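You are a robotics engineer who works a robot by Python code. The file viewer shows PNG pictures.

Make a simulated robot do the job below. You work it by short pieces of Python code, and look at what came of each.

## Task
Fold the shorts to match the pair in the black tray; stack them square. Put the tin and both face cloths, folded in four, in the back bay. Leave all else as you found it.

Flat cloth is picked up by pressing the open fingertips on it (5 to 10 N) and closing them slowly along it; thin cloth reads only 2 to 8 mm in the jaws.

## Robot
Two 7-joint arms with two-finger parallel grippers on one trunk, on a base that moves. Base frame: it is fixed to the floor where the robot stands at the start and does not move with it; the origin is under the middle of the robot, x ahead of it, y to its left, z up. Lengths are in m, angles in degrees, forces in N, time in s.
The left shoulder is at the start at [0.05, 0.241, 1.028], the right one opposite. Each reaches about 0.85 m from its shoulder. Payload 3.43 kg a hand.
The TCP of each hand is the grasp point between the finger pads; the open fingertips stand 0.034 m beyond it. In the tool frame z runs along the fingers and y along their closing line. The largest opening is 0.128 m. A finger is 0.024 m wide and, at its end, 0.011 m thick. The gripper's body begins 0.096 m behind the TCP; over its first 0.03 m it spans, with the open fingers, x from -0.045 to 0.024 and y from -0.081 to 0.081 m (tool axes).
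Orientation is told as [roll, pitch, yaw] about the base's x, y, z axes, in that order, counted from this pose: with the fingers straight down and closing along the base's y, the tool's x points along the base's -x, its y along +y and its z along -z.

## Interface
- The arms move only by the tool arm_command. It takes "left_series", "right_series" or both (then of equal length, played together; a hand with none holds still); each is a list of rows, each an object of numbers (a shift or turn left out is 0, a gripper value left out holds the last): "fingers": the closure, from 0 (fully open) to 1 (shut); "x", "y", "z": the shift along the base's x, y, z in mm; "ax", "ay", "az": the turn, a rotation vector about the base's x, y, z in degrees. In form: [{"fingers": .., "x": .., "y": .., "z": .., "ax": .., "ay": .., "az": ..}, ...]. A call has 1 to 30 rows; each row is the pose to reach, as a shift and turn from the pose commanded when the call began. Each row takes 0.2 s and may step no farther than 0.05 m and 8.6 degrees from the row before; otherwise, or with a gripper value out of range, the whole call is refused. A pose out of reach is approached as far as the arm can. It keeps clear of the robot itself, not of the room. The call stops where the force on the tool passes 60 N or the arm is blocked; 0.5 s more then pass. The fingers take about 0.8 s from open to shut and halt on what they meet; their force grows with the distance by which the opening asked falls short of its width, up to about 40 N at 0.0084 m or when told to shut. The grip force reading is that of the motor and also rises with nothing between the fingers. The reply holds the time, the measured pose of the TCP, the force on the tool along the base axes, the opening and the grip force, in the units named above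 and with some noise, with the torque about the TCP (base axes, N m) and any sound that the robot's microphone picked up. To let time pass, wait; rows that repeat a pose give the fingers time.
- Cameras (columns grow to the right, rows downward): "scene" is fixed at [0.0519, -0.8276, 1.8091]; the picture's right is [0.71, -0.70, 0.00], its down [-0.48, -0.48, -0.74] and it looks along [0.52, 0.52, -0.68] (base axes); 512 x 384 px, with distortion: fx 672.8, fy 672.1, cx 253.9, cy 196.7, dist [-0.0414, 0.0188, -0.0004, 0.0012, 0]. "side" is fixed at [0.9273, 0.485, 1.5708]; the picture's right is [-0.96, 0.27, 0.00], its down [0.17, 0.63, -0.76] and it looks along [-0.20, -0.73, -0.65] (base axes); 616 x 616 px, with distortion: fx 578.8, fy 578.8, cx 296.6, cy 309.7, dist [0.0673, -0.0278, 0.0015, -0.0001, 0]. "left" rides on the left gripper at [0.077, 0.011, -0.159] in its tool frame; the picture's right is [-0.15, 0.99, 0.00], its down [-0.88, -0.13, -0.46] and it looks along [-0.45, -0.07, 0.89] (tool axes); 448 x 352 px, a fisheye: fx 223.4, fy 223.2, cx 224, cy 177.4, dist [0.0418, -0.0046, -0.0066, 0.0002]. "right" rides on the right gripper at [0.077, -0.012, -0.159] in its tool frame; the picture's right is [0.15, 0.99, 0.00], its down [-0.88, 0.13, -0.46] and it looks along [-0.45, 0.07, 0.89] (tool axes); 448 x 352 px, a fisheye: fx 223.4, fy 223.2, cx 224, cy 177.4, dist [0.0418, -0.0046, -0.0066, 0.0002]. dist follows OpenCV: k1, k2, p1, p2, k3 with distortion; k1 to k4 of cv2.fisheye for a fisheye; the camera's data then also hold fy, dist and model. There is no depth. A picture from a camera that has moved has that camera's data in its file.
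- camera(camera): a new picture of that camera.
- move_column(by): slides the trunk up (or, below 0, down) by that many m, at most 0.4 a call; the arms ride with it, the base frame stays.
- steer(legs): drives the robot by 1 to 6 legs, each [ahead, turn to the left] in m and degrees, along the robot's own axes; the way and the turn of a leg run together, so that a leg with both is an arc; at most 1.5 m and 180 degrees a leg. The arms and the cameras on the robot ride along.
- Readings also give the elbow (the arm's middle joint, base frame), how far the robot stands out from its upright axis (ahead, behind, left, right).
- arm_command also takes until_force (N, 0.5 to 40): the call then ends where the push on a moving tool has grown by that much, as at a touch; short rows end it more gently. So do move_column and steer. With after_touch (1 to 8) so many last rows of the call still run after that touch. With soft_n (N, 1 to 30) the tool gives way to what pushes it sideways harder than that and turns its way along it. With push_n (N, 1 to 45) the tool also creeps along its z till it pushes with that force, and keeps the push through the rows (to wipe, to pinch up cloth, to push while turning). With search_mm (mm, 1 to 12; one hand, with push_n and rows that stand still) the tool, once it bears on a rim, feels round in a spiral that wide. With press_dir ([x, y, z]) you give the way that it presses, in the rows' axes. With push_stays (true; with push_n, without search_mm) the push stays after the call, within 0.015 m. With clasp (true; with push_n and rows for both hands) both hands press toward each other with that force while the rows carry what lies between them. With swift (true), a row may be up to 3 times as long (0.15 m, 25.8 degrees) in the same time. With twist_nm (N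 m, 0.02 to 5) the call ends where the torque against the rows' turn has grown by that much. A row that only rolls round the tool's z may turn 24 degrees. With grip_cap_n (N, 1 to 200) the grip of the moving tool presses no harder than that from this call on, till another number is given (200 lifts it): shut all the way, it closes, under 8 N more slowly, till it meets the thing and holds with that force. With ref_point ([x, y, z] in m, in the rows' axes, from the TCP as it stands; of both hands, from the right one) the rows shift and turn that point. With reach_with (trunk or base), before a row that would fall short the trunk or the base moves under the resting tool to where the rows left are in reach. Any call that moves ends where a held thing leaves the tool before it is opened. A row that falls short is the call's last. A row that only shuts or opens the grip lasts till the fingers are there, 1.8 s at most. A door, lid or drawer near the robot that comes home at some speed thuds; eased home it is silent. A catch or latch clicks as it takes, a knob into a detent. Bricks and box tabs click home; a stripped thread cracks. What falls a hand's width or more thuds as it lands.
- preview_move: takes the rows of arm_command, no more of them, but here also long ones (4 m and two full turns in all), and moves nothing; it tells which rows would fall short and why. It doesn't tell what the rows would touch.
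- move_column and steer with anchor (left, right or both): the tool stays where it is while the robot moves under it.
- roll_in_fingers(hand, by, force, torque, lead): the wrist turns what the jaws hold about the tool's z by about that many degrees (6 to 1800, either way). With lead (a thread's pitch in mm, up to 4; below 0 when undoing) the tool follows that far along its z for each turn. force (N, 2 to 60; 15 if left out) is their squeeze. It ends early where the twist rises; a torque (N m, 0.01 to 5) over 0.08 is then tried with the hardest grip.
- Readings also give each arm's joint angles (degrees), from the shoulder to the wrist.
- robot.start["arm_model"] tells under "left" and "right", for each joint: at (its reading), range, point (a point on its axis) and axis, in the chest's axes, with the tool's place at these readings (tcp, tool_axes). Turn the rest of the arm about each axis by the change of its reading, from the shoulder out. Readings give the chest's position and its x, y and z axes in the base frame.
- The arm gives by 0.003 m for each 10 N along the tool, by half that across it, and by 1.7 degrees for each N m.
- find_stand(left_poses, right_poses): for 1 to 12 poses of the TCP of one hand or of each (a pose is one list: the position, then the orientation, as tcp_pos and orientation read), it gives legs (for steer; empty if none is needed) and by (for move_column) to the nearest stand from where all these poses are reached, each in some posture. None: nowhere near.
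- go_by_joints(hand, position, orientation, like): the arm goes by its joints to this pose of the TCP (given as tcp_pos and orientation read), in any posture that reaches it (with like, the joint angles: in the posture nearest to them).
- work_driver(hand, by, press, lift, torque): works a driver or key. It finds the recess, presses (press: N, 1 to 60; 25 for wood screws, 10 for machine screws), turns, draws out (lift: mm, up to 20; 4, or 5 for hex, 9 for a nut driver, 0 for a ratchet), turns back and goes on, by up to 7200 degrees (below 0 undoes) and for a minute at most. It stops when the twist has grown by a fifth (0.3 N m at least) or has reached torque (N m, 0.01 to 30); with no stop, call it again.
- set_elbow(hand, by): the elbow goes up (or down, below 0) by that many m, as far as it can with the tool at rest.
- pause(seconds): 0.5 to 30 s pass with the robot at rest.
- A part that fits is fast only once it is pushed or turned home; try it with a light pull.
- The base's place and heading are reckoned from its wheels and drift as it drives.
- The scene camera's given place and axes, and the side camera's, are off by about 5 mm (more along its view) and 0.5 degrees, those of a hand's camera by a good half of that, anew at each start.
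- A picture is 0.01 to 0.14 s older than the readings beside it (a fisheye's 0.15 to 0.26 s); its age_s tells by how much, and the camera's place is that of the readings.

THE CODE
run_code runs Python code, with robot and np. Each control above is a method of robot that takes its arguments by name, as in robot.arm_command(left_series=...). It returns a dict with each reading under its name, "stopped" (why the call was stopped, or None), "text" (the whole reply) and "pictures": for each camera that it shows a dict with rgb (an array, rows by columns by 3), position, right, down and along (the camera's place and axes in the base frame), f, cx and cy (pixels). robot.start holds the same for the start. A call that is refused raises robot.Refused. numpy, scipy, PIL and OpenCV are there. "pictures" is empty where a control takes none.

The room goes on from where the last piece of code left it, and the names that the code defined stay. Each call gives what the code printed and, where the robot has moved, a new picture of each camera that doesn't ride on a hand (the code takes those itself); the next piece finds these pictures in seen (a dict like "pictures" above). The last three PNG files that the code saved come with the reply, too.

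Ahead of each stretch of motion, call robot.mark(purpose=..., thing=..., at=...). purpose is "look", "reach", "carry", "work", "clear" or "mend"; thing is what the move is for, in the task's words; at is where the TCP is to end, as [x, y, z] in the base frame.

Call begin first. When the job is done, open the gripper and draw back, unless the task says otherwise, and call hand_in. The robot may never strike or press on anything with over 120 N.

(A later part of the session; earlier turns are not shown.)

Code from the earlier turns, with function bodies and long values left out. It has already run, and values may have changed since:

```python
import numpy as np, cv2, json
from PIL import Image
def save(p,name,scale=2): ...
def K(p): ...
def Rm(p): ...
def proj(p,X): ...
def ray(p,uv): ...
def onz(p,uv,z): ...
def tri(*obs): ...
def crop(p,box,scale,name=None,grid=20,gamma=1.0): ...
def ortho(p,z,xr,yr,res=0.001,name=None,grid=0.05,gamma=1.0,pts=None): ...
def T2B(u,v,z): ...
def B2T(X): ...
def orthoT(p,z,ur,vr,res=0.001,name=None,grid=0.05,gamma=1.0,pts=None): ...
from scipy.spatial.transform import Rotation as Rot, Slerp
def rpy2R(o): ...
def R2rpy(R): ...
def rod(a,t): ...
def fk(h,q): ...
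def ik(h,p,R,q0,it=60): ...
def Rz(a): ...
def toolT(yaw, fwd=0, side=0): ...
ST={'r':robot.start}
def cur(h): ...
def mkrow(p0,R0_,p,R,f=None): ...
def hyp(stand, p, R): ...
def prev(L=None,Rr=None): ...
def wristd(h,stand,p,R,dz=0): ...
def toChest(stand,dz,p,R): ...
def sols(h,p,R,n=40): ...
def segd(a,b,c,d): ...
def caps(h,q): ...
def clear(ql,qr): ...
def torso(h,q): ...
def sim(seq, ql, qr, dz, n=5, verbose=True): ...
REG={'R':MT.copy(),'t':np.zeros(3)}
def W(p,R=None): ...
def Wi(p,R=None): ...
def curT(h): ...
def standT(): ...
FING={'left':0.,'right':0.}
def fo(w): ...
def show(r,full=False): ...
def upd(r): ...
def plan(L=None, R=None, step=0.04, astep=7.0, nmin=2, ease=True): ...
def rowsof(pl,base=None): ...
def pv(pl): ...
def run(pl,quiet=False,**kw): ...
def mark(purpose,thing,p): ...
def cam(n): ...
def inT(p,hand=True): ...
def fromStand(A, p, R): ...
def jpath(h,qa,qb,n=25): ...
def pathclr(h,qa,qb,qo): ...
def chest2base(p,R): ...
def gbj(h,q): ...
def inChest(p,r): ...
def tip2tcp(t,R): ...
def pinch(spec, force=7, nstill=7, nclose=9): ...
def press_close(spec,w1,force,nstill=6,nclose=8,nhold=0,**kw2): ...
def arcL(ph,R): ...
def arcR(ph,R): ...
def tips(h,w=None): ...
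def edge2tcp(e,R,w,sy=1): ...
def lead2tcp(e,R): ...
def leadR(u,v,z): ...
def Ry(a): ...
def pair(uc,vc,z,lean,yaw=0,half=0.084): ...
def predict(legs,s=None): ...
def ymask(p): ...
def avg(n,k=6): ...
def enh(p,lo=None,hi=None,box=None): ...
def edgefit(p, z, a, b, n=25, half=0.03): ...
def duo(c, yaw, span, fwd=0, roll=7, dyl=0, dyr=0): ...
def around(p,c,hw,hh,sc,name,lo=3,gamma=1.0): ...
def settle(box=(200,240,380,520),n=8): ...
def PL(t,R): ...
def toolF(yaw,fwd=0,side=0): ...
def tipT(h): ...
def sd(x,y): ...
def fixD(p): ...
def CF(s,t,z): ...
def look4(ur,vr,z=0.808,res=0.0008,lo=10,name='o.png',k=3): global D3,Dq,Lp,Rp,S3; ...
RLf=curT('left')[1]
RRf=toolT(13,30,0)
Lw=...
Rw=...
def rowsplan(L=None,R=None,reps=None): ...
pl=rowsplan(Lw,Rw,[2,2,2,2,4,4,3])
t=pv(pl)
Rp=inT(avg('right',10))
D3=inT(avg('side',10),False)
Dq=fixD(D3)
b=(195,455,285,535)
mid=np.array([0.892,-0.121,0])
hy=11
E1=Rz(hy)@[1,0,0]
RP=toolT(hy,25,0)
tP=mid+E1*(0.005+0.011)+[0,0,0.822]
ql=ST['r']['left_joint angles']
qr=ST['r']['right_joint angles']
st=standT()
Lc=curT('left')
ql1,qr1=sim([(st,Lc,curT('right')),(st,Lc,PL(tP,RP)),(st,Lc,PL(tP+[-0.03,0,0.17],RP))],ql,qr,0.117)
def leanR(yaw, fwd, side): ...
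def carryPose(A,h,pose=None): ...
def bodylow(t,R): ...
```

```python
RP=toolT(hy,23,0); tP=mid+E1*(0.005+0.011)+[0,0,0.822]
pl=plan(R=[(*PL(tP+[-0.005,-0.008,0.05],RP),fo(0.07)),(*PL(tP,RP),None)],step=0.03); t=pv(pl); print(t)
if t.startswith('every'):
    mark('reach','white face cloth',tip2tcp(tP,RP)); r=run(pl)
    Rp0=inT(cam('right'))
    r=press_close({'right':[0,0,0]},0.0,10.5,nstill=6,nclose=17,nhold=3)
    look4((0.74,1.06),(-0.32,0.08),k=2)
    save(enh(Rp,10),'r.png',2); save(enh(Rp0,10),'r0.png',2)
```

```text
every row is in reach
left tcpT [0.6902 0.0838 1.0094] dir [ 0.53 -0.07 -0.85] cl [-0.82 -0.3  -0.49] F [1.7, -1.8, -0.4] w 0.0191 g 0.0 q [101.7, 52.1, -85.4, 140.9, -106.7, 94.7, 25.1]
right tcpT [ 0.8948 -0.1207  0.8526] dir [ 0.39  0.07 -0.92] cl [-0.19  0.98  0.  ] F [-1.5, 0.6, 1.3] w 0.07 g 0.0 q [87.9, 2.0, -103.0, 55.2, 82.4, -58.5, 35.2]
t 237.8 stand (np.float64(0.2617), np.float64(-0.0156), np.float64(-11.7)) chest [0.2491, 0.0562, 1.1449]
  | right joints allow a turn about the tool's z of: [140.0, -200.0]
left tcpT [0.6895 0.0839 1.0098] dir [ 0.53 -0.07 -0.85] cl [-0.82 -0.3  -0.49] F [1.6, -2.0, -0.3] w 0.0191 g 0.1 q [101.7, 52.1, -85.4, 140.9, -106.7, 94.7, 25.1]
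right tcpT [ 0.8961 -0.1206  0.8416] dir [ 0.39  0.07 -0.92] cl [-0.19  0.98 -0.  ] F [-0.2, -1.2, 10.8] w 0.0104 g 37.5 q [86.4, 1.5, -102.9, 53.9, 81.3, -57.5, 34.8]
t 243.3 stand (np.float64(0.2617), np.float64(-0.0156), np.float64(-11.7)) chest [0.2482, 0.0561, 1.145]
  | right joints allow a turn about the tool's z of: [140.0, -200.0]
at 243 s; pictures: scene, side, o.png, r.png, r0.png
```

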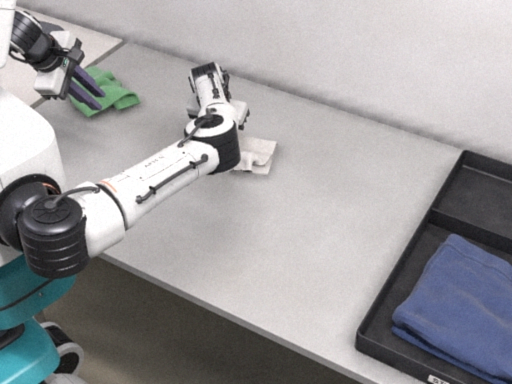

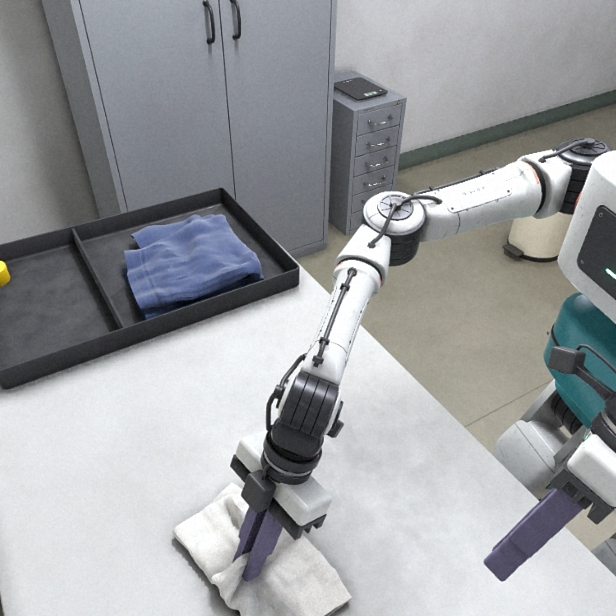

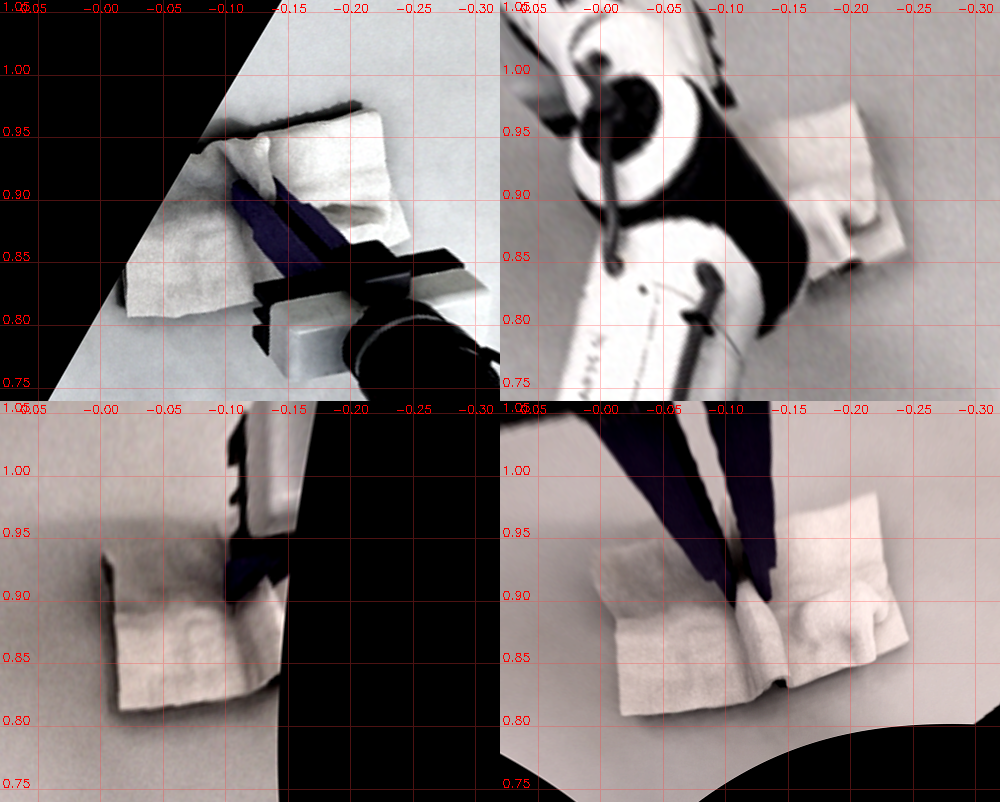

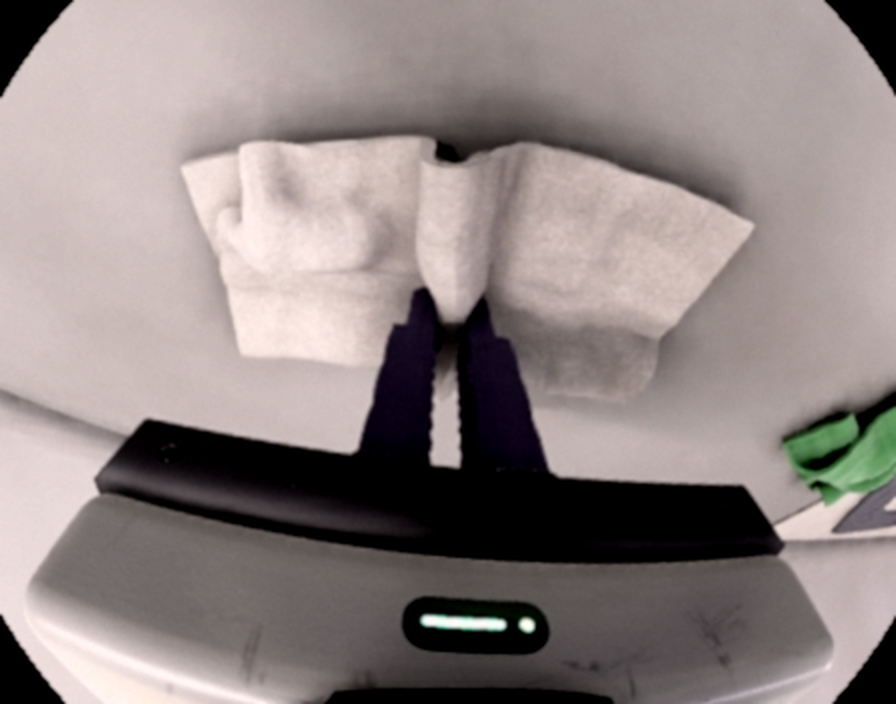

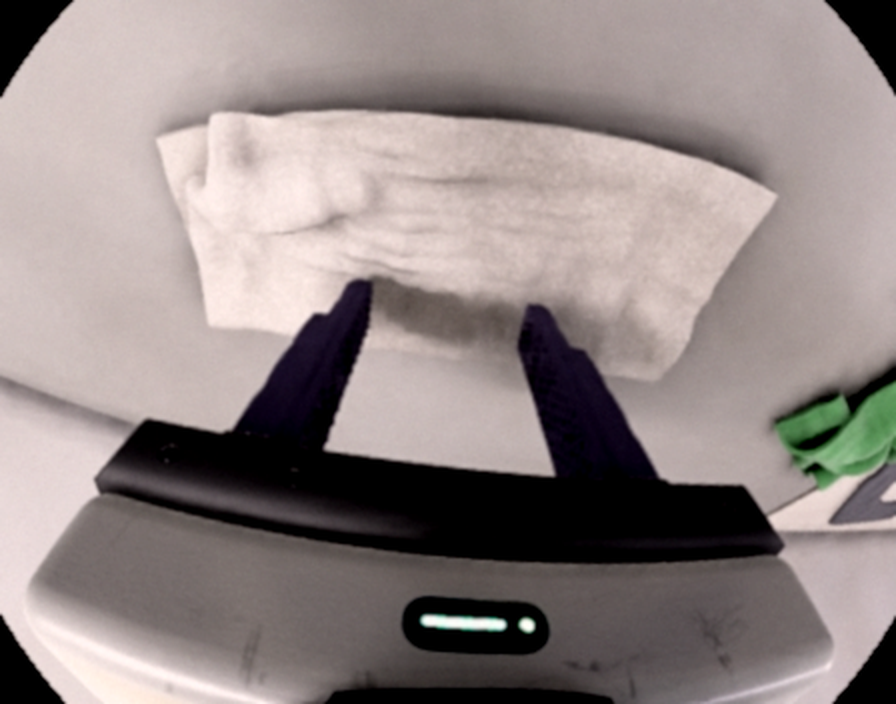

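```python
t0=tipT('right')
pl=plan(R=[(*PL(t0+[0,0,0.06],RP),None),(*PL(t0+[-0.01,-0.01,0.13],RP),None),(*PL(t0+[-0.05,-0.06,0.19],toolT(hy-5,23,0)),None)],step=0.022); t=pv(pl); print(t)
mark('carry','white face cloth',pl['right'][-1][0]); r=run(pl)
settle(box=(150,380,380,600),n=8)
Lp=inT(avg('left',2)); Rp=inT(avg('right',2)); D3=inT(avg('side',2),False); Dq=fixD(D3)
save(enh(Rp,10),'r.png',2); around(Dq,tipT('right')+[0,0,-0.04],90,90,5,'d.png'); save(enh(Lp,10),'l.png',2)
```

```text
every row is in reach
left tcpT [0.6904 0.0841 1.0091] dir [ 0.53 -0.07 -0.85] cl [-0.82 -0.3  -0.49] F [2.0, -2.1, -0.7] w 0.0191 g 0.1 q [101.6, 52.1, -85.4, 140.9, -106.8, 94.7, 25.1]
right tcpT [ 0.8449 -0.1797  1.0259] dir [ 0.38  0.04 -0.92] cl [-0.11  0.99  0.  ] F [0.7, 1.4, 1.4] w 0.0103 g 36.9 q [105.3, 17.3, -95.3, 75.8, 89.4, -75.7, 41.8]
t 246.2 stand (np.float64(0.2617), np.float64(-0.0156), np.float64(-11.7)) chest [0.249, 0.0564, 1.1452]
  | right joints allow a turn about the tool's z of: [130.0, -210.0]
18.8 21.6 36.0 29.2 7.8
at 247 s; pictures: scene, side, r.png, d.png, l.png
```

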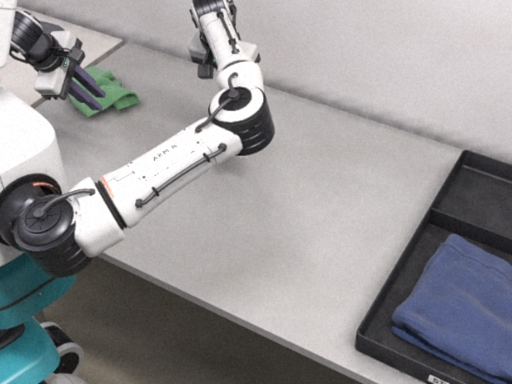

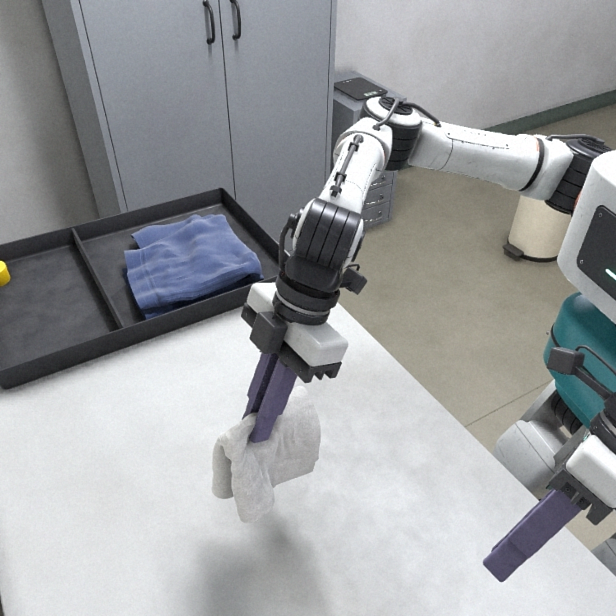

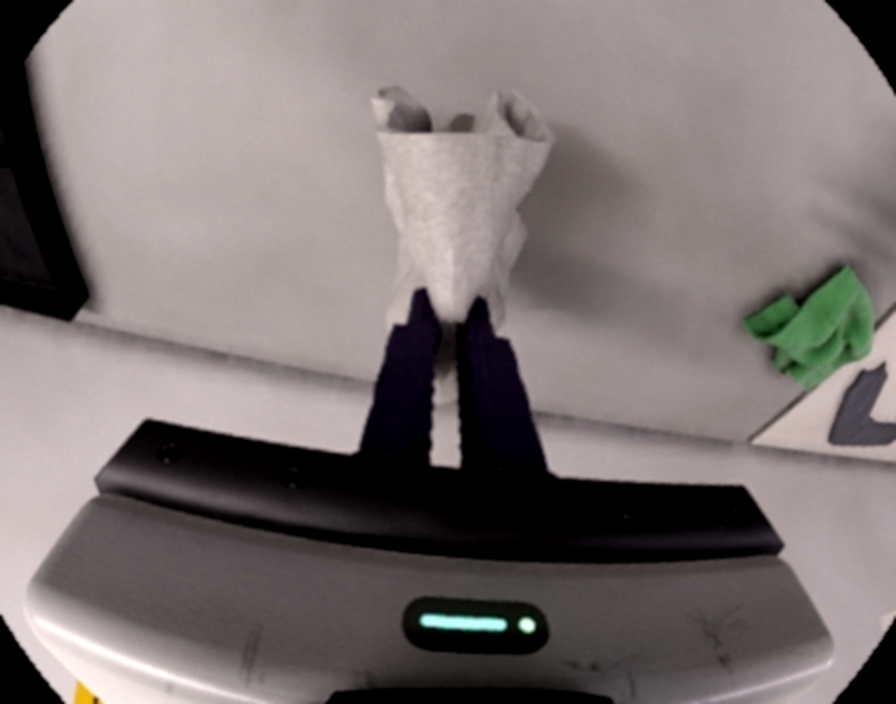

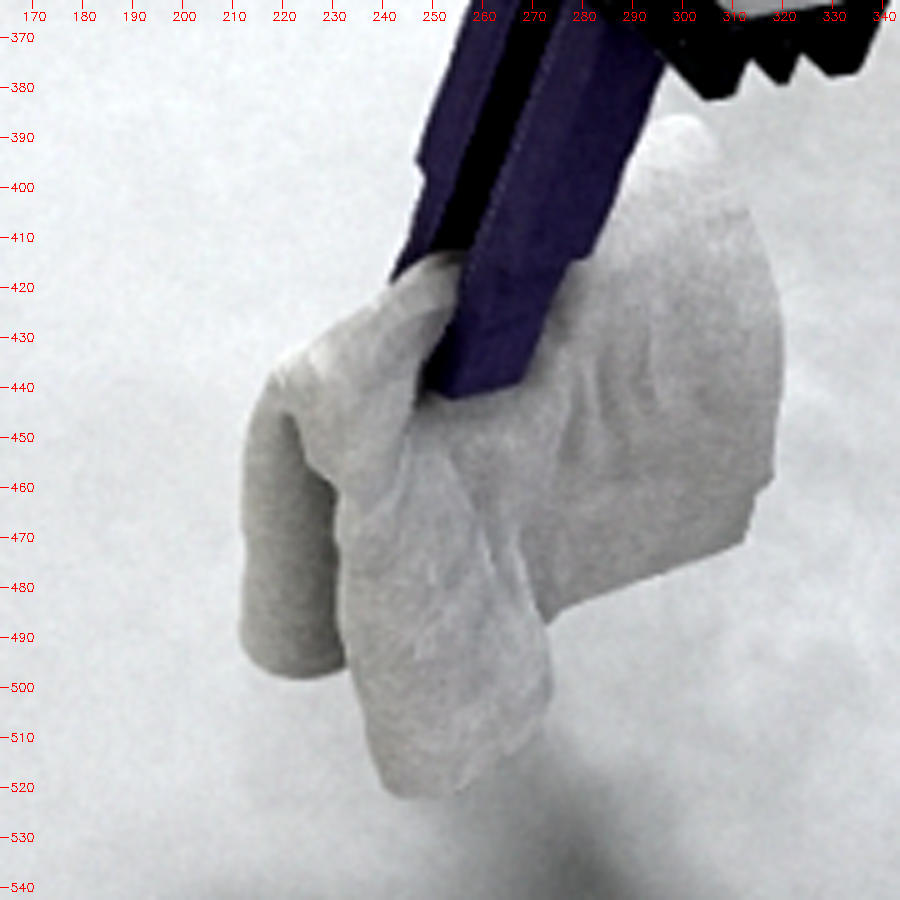

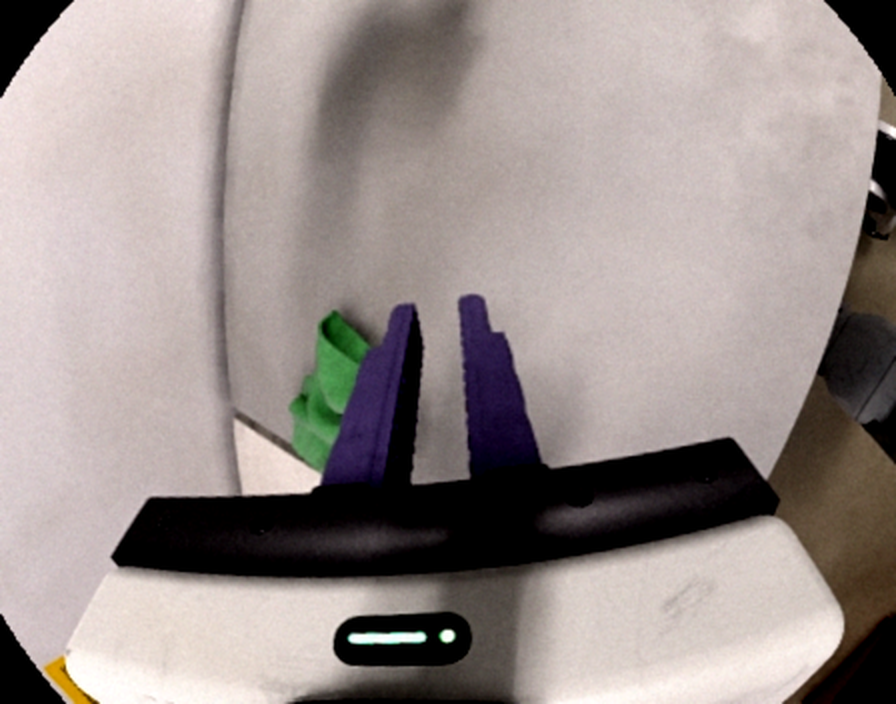

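```python
print(tipT('right'))
print(tri((Rp,(249,46)),(Dq,(313,471))),tri((Rp,(257,45)),(Dq,(318,459))))
for uv in[(250,522),(222,498),(273,487)]:
    d=ray(Dq,uv); o=Dq['position']; print(uv,[ (o+d*(v-o[1])/d[1]).round(3) for v in(-0.14,-0.16,-0.19,-0.21)])
predict([[-0.05,-70],[0.44,0],[0.035,85]])
```

```text
[ 0.85790887 -0.17829739  0.9945337 ]
(array([ 0.78262302, -0.169526  ,  0.87312857]), [0.0054, 0.0054]) (array([ 0.77414438, -0.16630651,  0.89785208]), [0.0031, 0.0031])
(250, 522) [array([ 0.888, -0.14 ,  0.876]), array([ 0.881, -0.16 ,  0.839]), array([ 0.87 , -0.19 ,  0.784]), array([ 0.863, -0.21 ,  0.746])]
(222, 498) [array([ 0.918, -0.14 ,  0.957]), array([ 0.913, -0.16 ,  0.924]), array([ 0.905, -0.19 ,  0.875]), array([ 0.899, -0.21 ,  0.842])]
(273, 487) [array([ 0.852, -0.14 ,  0.927]), array([ 0.843, -0.16 ,  0.893]), array([ 0.83 , -0.19 ,  0.841]), array([ 0.821, -0.21 ,  0.807])]
  -> 0.23 0.019 -81.7
  -> 0.293 -0.417 -81.7
  -> 0.318 -0.437 3.3
at 247 s; pictures: none, as the robot has not moved
```

```python
from scipy.optimize import least_squares
def predq(legs,s=None):
    u,v,h=standT() if s is None else s; out=[]
    for d,t in legs:
        a=np.radians(h); b=np.radians(t)
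        if abs(b)<1e-6: u+=d*np.cos(a); v+=d*np.sin(a)
        else: u+=d/b*(np.sin(a+b)-np.sin(a)); v+=-d/b*(np.cos(a+b)-np.cos(a))
        h+=t; out.append((u,v,h))
    return out
def legsTo(goal,d0,d2,t0):
    h0=standT()[2]
    f=lambda x: np.array(predq([[d0,x[0]],[x[1],0],[d2,goal[2]-h0-x[0]]])[-1][:2])-goal[:2]
    x=least_squares(f,[t0,0.4]).x; return [[d0,round(float(x[0]),1)],[round(float(x[1]),3),0],[d2,round(float(goal[2]-h0-x[0]),1)]]
legs=legsTo((0.275,-0.465,3),-0.06,0.04,-70); print(legs); predict(legs)
p,R_=curT('right')
mark('carry','white face cloth',[0.985,-0.85,0.86])
r=run(plan(R=[(p+[0,0,0.04],R_,None)],step=0.02),quiet=True)
r=upd(robot.steer(legs=legs)); show(r)
Lp=inT(avg('left',2)); Rp=inT(avg('right',2)); D3=inT(avg('side',2),False); Dq=fixD(D3); S3=inT(avg('scene',2),False)
save(enh(Rp,3),'r.png',2)
ims=[ortho(enh(p,3),0.847,(0.48,1.18),(-1.08,-0.52),0.0012,gamma=0.8) for p in (Rp,Dq)]
Image.fromarray(np.hstack(ims)).save('o.png')
```

```text
[[-0.06, -75.5], [0.468, 0], [0.04, 90.2]]
  -> 0.225 0.027 -87.2
  -> 0.248 -0.441 -87.2
  -> 0.275 -0.465 3.0
left tcpT [ 0.6652 -0.266   1.0087] dir [ 0.52  0.07 -0.85] cl [-0.72 -0.5  -0.48] F [1.9, -0.4, -0.2] w 0.0191 g 0.1 q [101.5, 51.8, -85.4, 140.7, -106.8, 95.0, 25.1]
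right tcpT [ 0.8821 -0.481   1.0656] dir [ 0.36  0.14 -0.92] cl [-0.36  0.93  0.  ] F [0.0, 0.7, 0.5] w 0.0097 g 35.5 q [107.9, 16.5, -92.3, 72.7, 91.6, -80.0, 39.4]
t 258.4 stand (np.float64(0.277), np.float64(-0.4719), np.float64(3.4)) chest [0.3791, -0.3815, 1.1452]
at 259 s; pictures: scene, side, r.png, o.png
```

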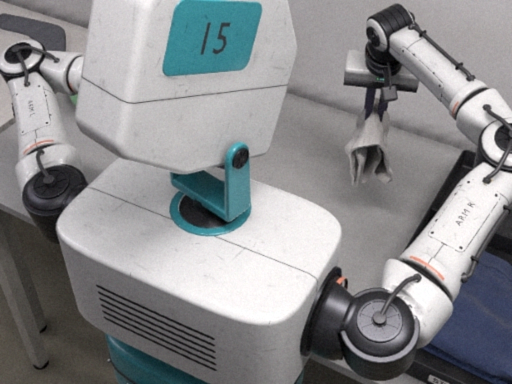

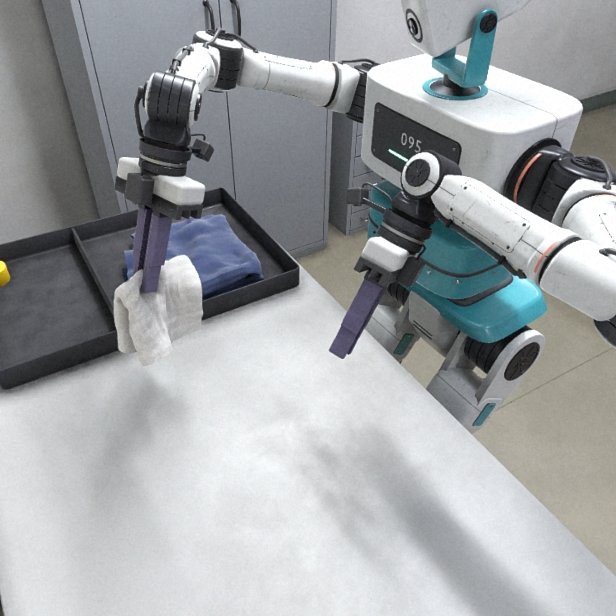

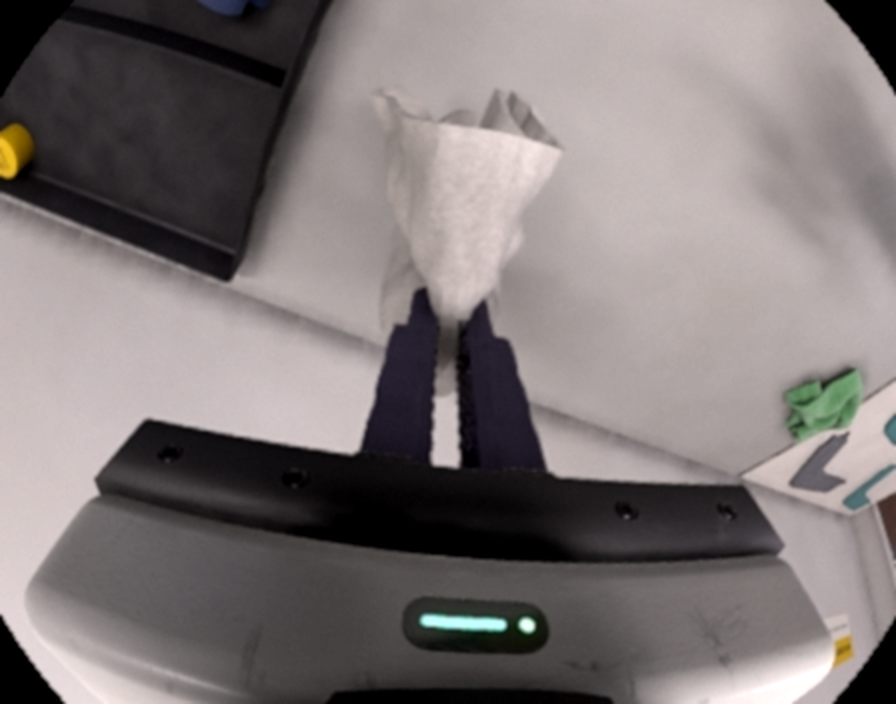

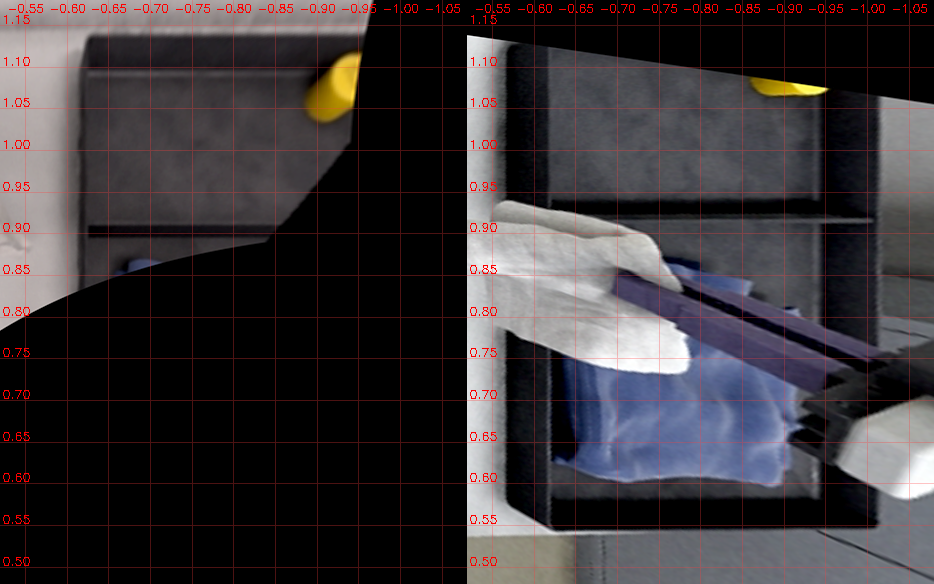

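```python
Rp=inT(avg('right',5)); S3=inT(avg('scene',4),False); D3=inT(avg('side',3),False)
ortho(enh(Rp,1,60),0.847,(0.85,1.18),(-1.0,-0.56),0.0005,'o.png',grid=0.02,gamma=0.8)
b=(330,90,410,200); crop(enh(S3,3,box=b),b,8,'s.png',grid=10)
b=(100,240,220,380); crop(enh(D3,20,box=b),b,6,'d.png',grid=10)
print(tipT('right'),proj(S3,tipT('right')),proj(D3,tipT('right')))
```

```text
[ 0.89425693 -0.47618312  1.03421128] [[379.43279766 116.16659291]] [[129.7794805  286.72278983]]
at 259 s; pictures: o.png, s.png, d.png
```

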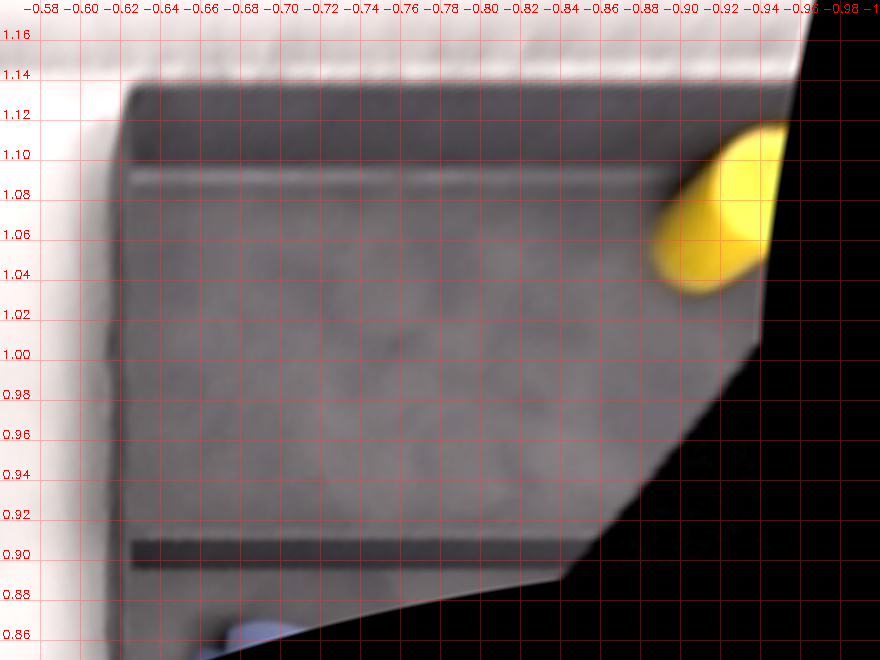

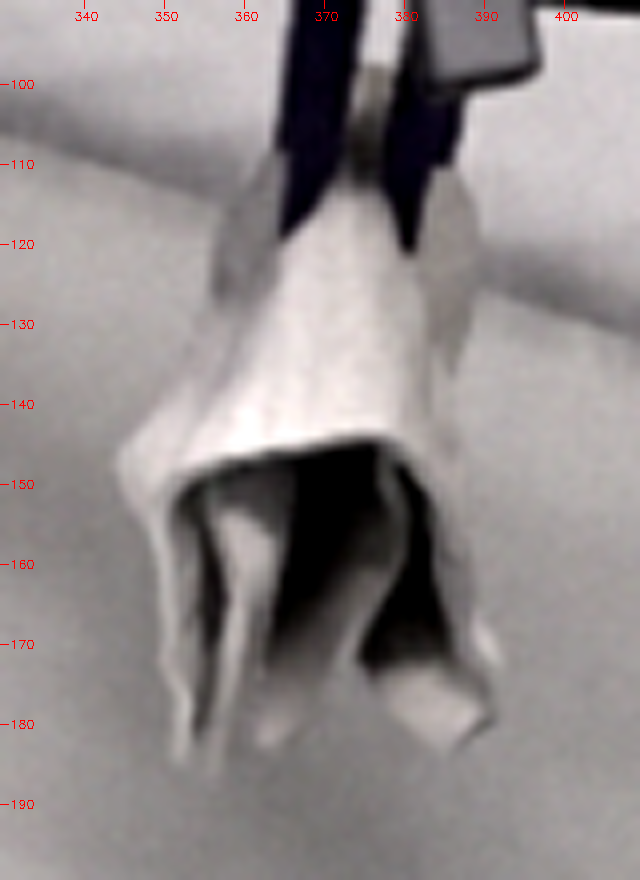

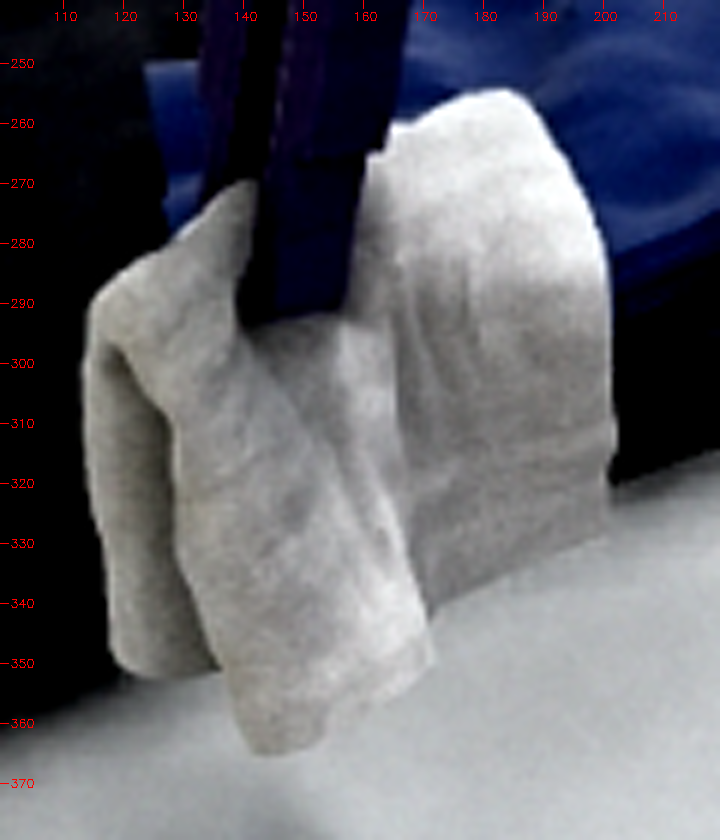

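```python
REG['t']=REG['t']+REG['R']@np.array([0.016,-0.011,0]); st=standT(); print(st,tipT('right'))
U=0.989
way=[([0.94,-0.70,1.03],leanR(10,23,-4)),([0.98,-0.90,1.005],leanR(2,23,-12)),([U,-0.945,0.96],leanR(0,23,-20)),([U,-0.938,0.925],leanR(0,23,-27)),([U,-0.91,0.895],leanR(-1,23,-34)),([U,-0.87,0.86],leanR(-2,22,-40)),([U,-0.822,0.829],leanR(-3,22,-43))]
Rw=[(*PL(t,R_),None) for t,R_ in way]
ql=ST['r']['left_joint angles']; qr=ST['r']['right_joint angles']; Lc=curT('left')
sim([(st,Lc,curT('right'))]+[(st,Lc,w[:2]) for w in Rw],ql,qr,0.117)
print(bodylow(np.array(way[-1][0]),way[-1][1]))
pl1=plan(R=Rw[:3],step=0.03,astep=5); print(len(pl1['right']),pv(pl1)); print(pv(plan(R=Rw,step=0.03)))
```

```text
(np.float64(0.261), np.float64(-0.4609), np.float64(3.4)) [ 0.87825693 -0.46518312  1.03421128]
L [ 101.   52.  -85.  140. -107.   95.   25.] 0.000 0.076 | R [108.  17. -92.  73.  92. -80.  39.] 0.000 0.2 | clr (np.float64(0.172), 4, 3)
L [ 101.   52.  -85.  140. -107.   95.   25.] 0.000 0.076 | R [108.  37. -96.  69.  88. -81.  25.] 0.000 0.25 | clr (np.float64(0.202), 4, 3)
L [ 101.   52.  -85.  140. -107.   95.   25.] 0.000 0.076 | R [105.  41. -99.  46.  84. -76.   4.] 0.000 0.26 | clr (np.float64(0.358), 4, 0)
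L [ 101.   52.  -85.  140. -107.   95.   25.] 0.000 0.076 | R [ 100.   40. -103.   42.   78.  -70.    5.] 0.000 0.26 | clr (np.float64(0.358), 4, 0)
L [ 101.   52.  -85.  140. -107.   95.   25.] 0.000 0.076 | R [  97.   39. -108.   49.   71.  -68.   14.] 0.000 0.259 | clr (np.float64(0.358), 4, 0)
L [ 101.   52.  -85.  140. -107.   95.   25.] 0.000 0.076 | R [  95.   34. -112.   52.   64.  -69.   24.] 0.000 0.25 | clr (np.float64(0.354), 4, 0)
L [ 101.   52.  -85.  140. -107.   95.   25.] 0.000 0.076 | R [  90.   25. -115.   47.   61.  -72.   31.] 0.000 0.231 | clr (np.float64(0.337), 4, 0)
L [ 101.   52.  -85.  140. -107.   95.   25.] 0.000 0.076 | R [  85.   15. -116.   38.   59.  -74.   35.] 0.000 0.207 | clr (np.float64(0.309), 4, 0)
([(np.float64(0.925), np.float64(-0.683), np.float64(0.855)), (np.float64(0.99), np.float64(-0.669), np.float64(0.874))], array([ 0.838, -0.733,  0.933]))
20 every row is in reach
every row is in reach
at 259 s; pictures: scene, side
```

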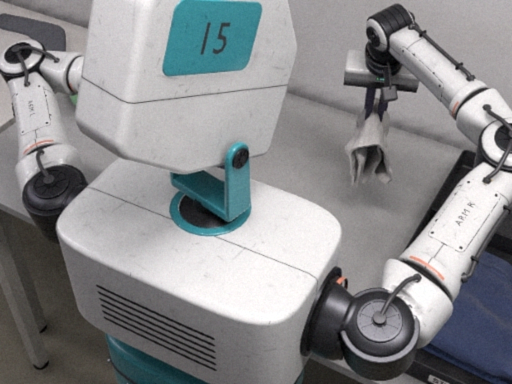

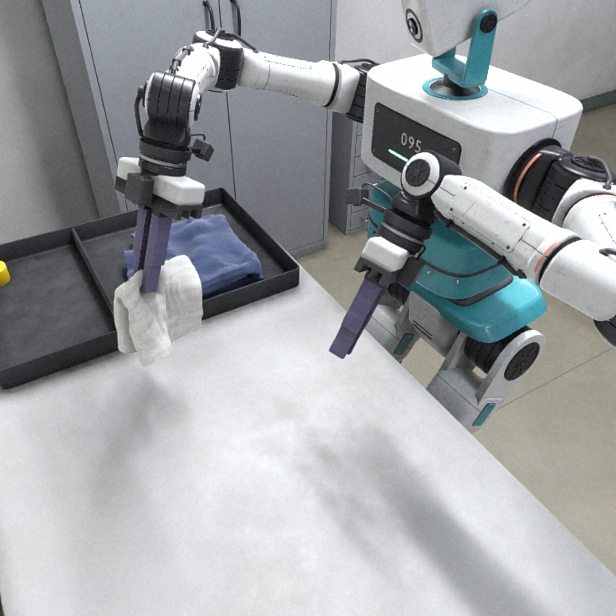

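```python
mark('carry','white face cloth',Rw[-1][0]); r=run(pl1)
settle(box=(0,180,140,330),n=8)
Rp=inT(avg('right',2)); S3=inT(avg('scene',2),False); D3=inT(avg('side',2),False)
save(enh(Rp,1),'r.png',2); b=(0,150,160,330); crop(D3,b,5,'d.png',grid=10)
```

```text
left tcpT [ 0.6489 -0.2552  1.0089] dir [ 0.52  0.07 -0.85] cl [-0.72 -0.5  -0.49] F [1.2, -0.4, -0.1] w 0.0191 g 0.1 q [101.5, 51.8, -85.3, 140.7, -106.7, 95.0, 25.1]
right tcpT [ 0.9752 -0.934   0.9892] dir [ 0.39 -0.32 -0.86] cl [ 0.    0.94 -0.35] F [2.0, -0.3, 0.9] w 0.0095 g 34.2 q [100.0, 39.9, -103.1, 43.1, 77.8, -70.1, 5.5]
t 263.5 stand (np.float64(0.2611), np.float64(-0.4608), np.float64(3.4)) chest [0.379, -0.3817, 1.1448]
  | right joints allow a turn about the tool's z of: [170.0, -170.0]
12.7 26.2 11.6
at 264 s; pictures: scene, side, r.png, d.png
```

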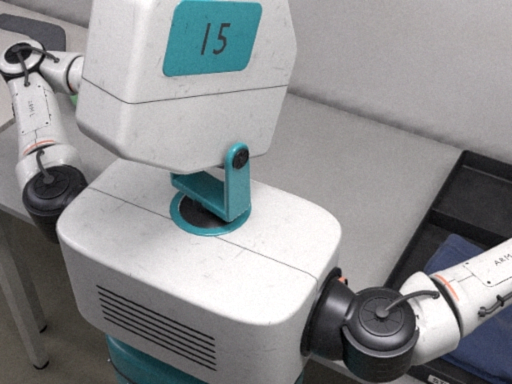

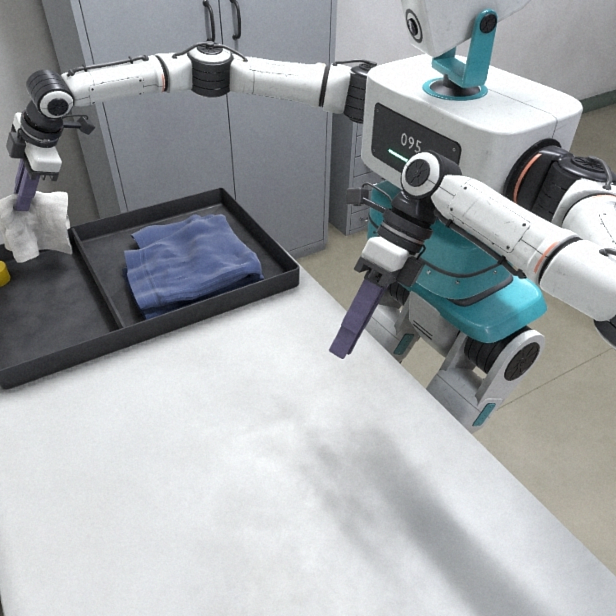

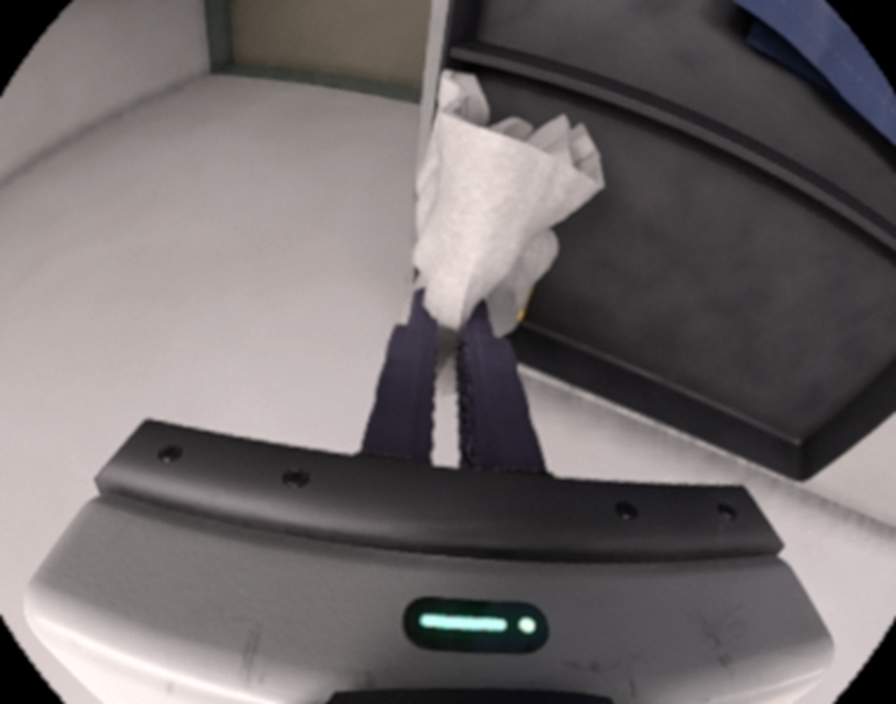

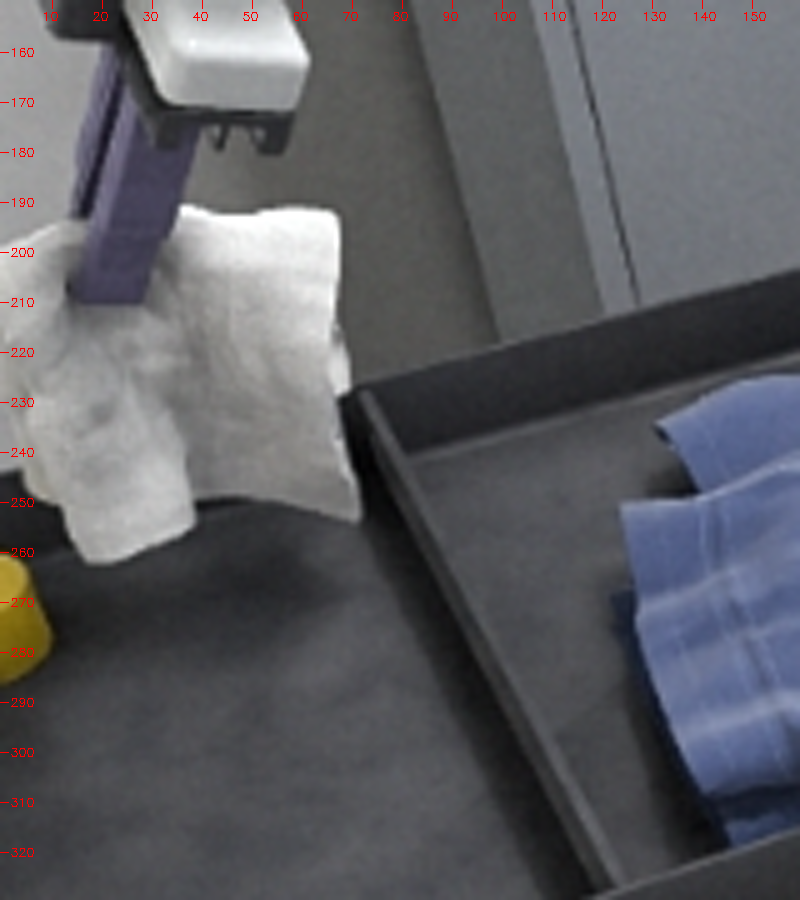

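```python
for uv in[(221,36),(284,58),(277,118)]: print(uv,onz(Rp,uv,0.85).round(3))
print(onz(Rp,(228,25),0.847).round(3),onz(Rp,(262,162),0.8045).round(3),onz(Rp,(401,238),0.847).round(3))
way=[([U,-0.93,0.93],leanR(0,23,-26)),([U,-0.902,0.897],leanR(-1,23,-34)),([U,-0.862,0.86],leanR(-2,22,-40)),([U,-0.815,0.829],leanR(-3,22,-43))]
Rw=[(*PL(t,R_),None) for t,R_ in way]
pl=plan(R=Rw,step=0.016,astep=4); t=pv(pl); print(len(pl['right']),t)
if t.startswith('every'):
    mark('carry','white face cloth',Rw[-1][0]); r=run(pl)
    Rp=inT(avg('right',2)); S3=inT(avg('scene',2),False); D3=inT(avg('side',3),False)
    save(enh(Rp,1),'r.png',2); b=(0,190,160,370); crop(D3,b,5,'d.png',grid=10)
```

```text
(221, 36) [ 0.913 -1.007  0.85 ]
(284, 58) [ 0.918 -0.93   0.85 ]
(277, 118) [ 0.996 -0.916  0.85 ]
[ 0.898 -1.002  0.847] [ 1.122 -0.917  0.804] [ 1.116 -0.617  0.847]
15 every row is in reach
left tcpT [ 0.6489 -0.2552  1.0089] dir [ 0.52  0.07 -0.85] cl [-0.72 -0.5  -0.49] F [1.7, -0.4, -0.3] w 0.0191 g 0.1 q [101.5, 51.8, -85.4, 140.7, -106.8, 95.0, 25.2]
right tcpT [ 0.9781 -0.794   0.8529] dir [ 0.34 -0.64 -0.68] cl [ 0.04  0.74 -0.67] F [2.8, -1.5, 1.5] w 0.0093 g 33.6 q [84.9, 15.0, -114.6, 38.6, 58.5, -74.3, 34.9]
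t 267.4 stand (np.float64(0.261), np.float64(-0.4609), np.float64(3.4)) chest [0.379, -0.3817, 1.1454]
  | right joints allow a turn about the tool's z of: [140.0, -210.0]
at 267 s; pictures: scene, side, r.png, d.png
```

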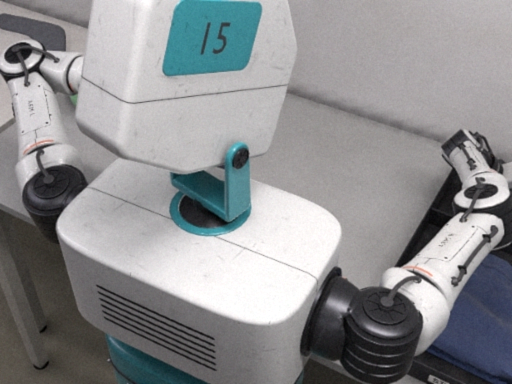

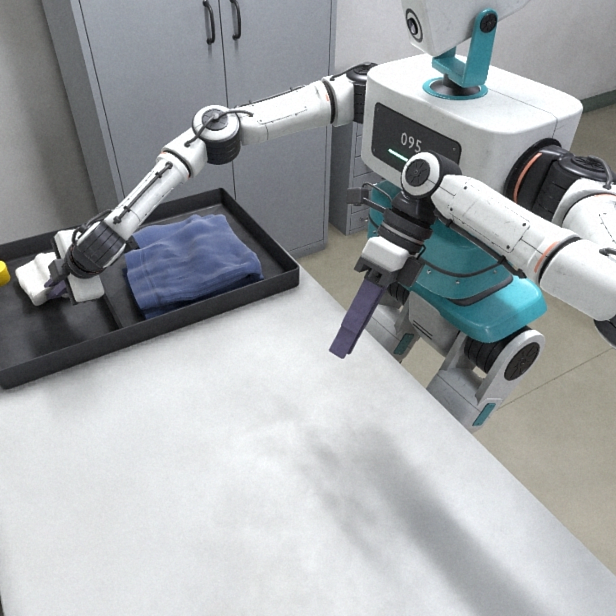

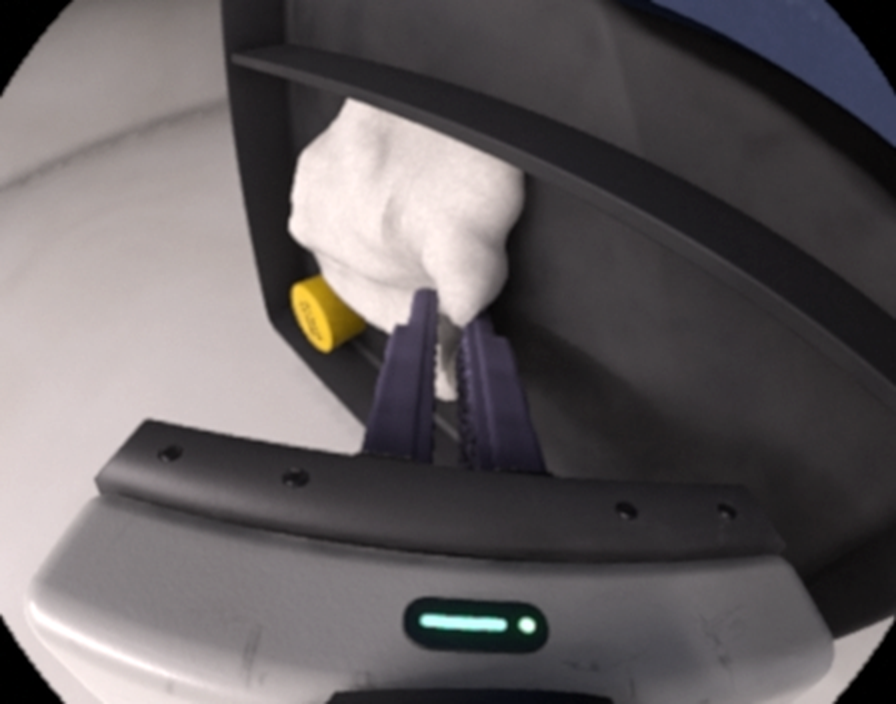

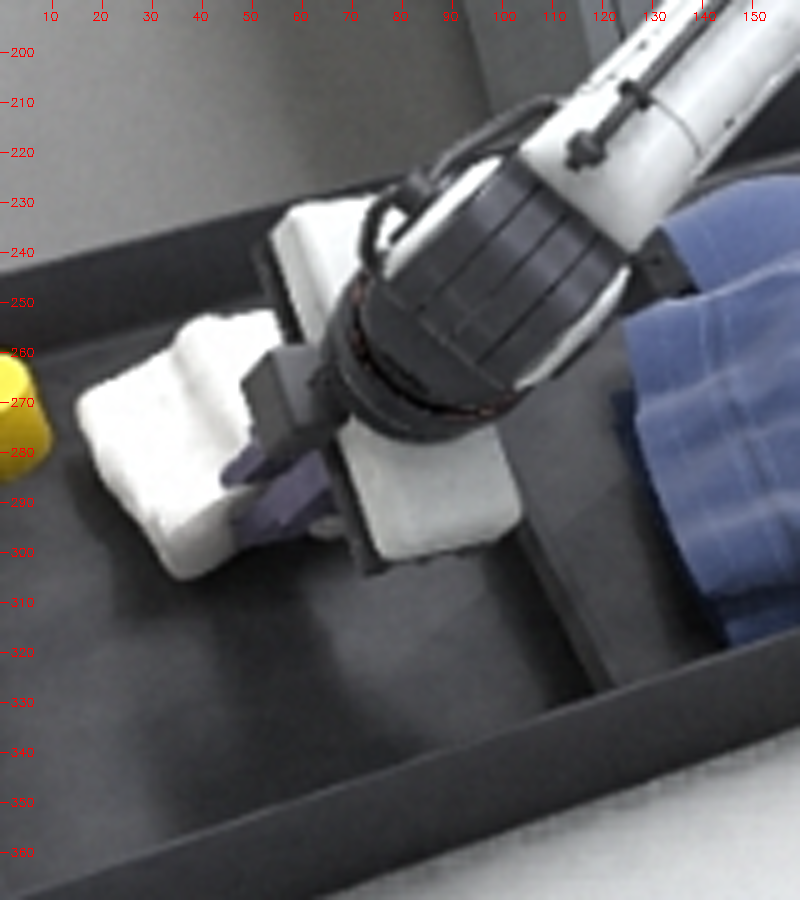

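```python
t0=tipT('right'); R1=way[-1][1]
Rw=[(*PL(t0+[0,0.001,0.001],R1),fo(0.03)),(*PL(t0+[0,0.003,0.002],R1),fo(0.032)),(*PL(t0+[-0.004,0.04,0.016],R1),None),(*PL(t0+[-0.01,0.06,0.07],leanR(-2,20,-28)),None),(*PL(t0+[-0.0,0.04,0.15],leanR(0,15,-12)),fo(0.05))]
pl=rowsplan(R=Rw,reps=[3,2,4,3,4]); t=pv(pl); print(t)
if t.startswith('every'):
    mark('clear','white face cloth',Rw[-1][0]); r=run(pl)
    Rp=inT(avg('right',4)); S3=inT(avg('scene',2),False); D3=inT(avg('side',4),False)
    save(enh(Rp,1),'r.png',2); b=(0,220,130,340); crop(D3,b,7,'d.png',grid=10,gamma=1.6)
    ortho(enh(Rp,1),0.82,(0.87,1.14),(-1.03,-0.72),0.0004,'o.png',grid=0.02,gamma=1.5)
```

```text
every row is in reach
left tcpT [ 0.649  -0.2549  1.0087] dir [ 0.52  0.07 -0.85] cl [-0.72 -0.5  -0.49] F [1.8, -0.4, -0.3] w 0.0191 g 0.1 q [101.6, 51.8, -85.3, 140.7, -106.7, 95.0, 25.1]
right tcpT [ 0.9807 -0.7678  1.0114] dir [ 0.25 -0.2  -0.95] cl [-0.    0.98 -0.21] F [1.4, -0.7, -0.3] w 0.0502 g 0.1 q [99.7, 18.5, -94.4, 27.1, 80.8, -85.4, 9.8]
t 271.1 stand (np.float64(0.2611), np.float64(-0.4608), np.float64(3.4)) chest [0.3791, -0.3814, 1.1446]
  | right joints allow a turn about the tool's z of: [160.0, -180.0]
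at 271 s; pictures: scene, side, r.png, d.png, o.png
```

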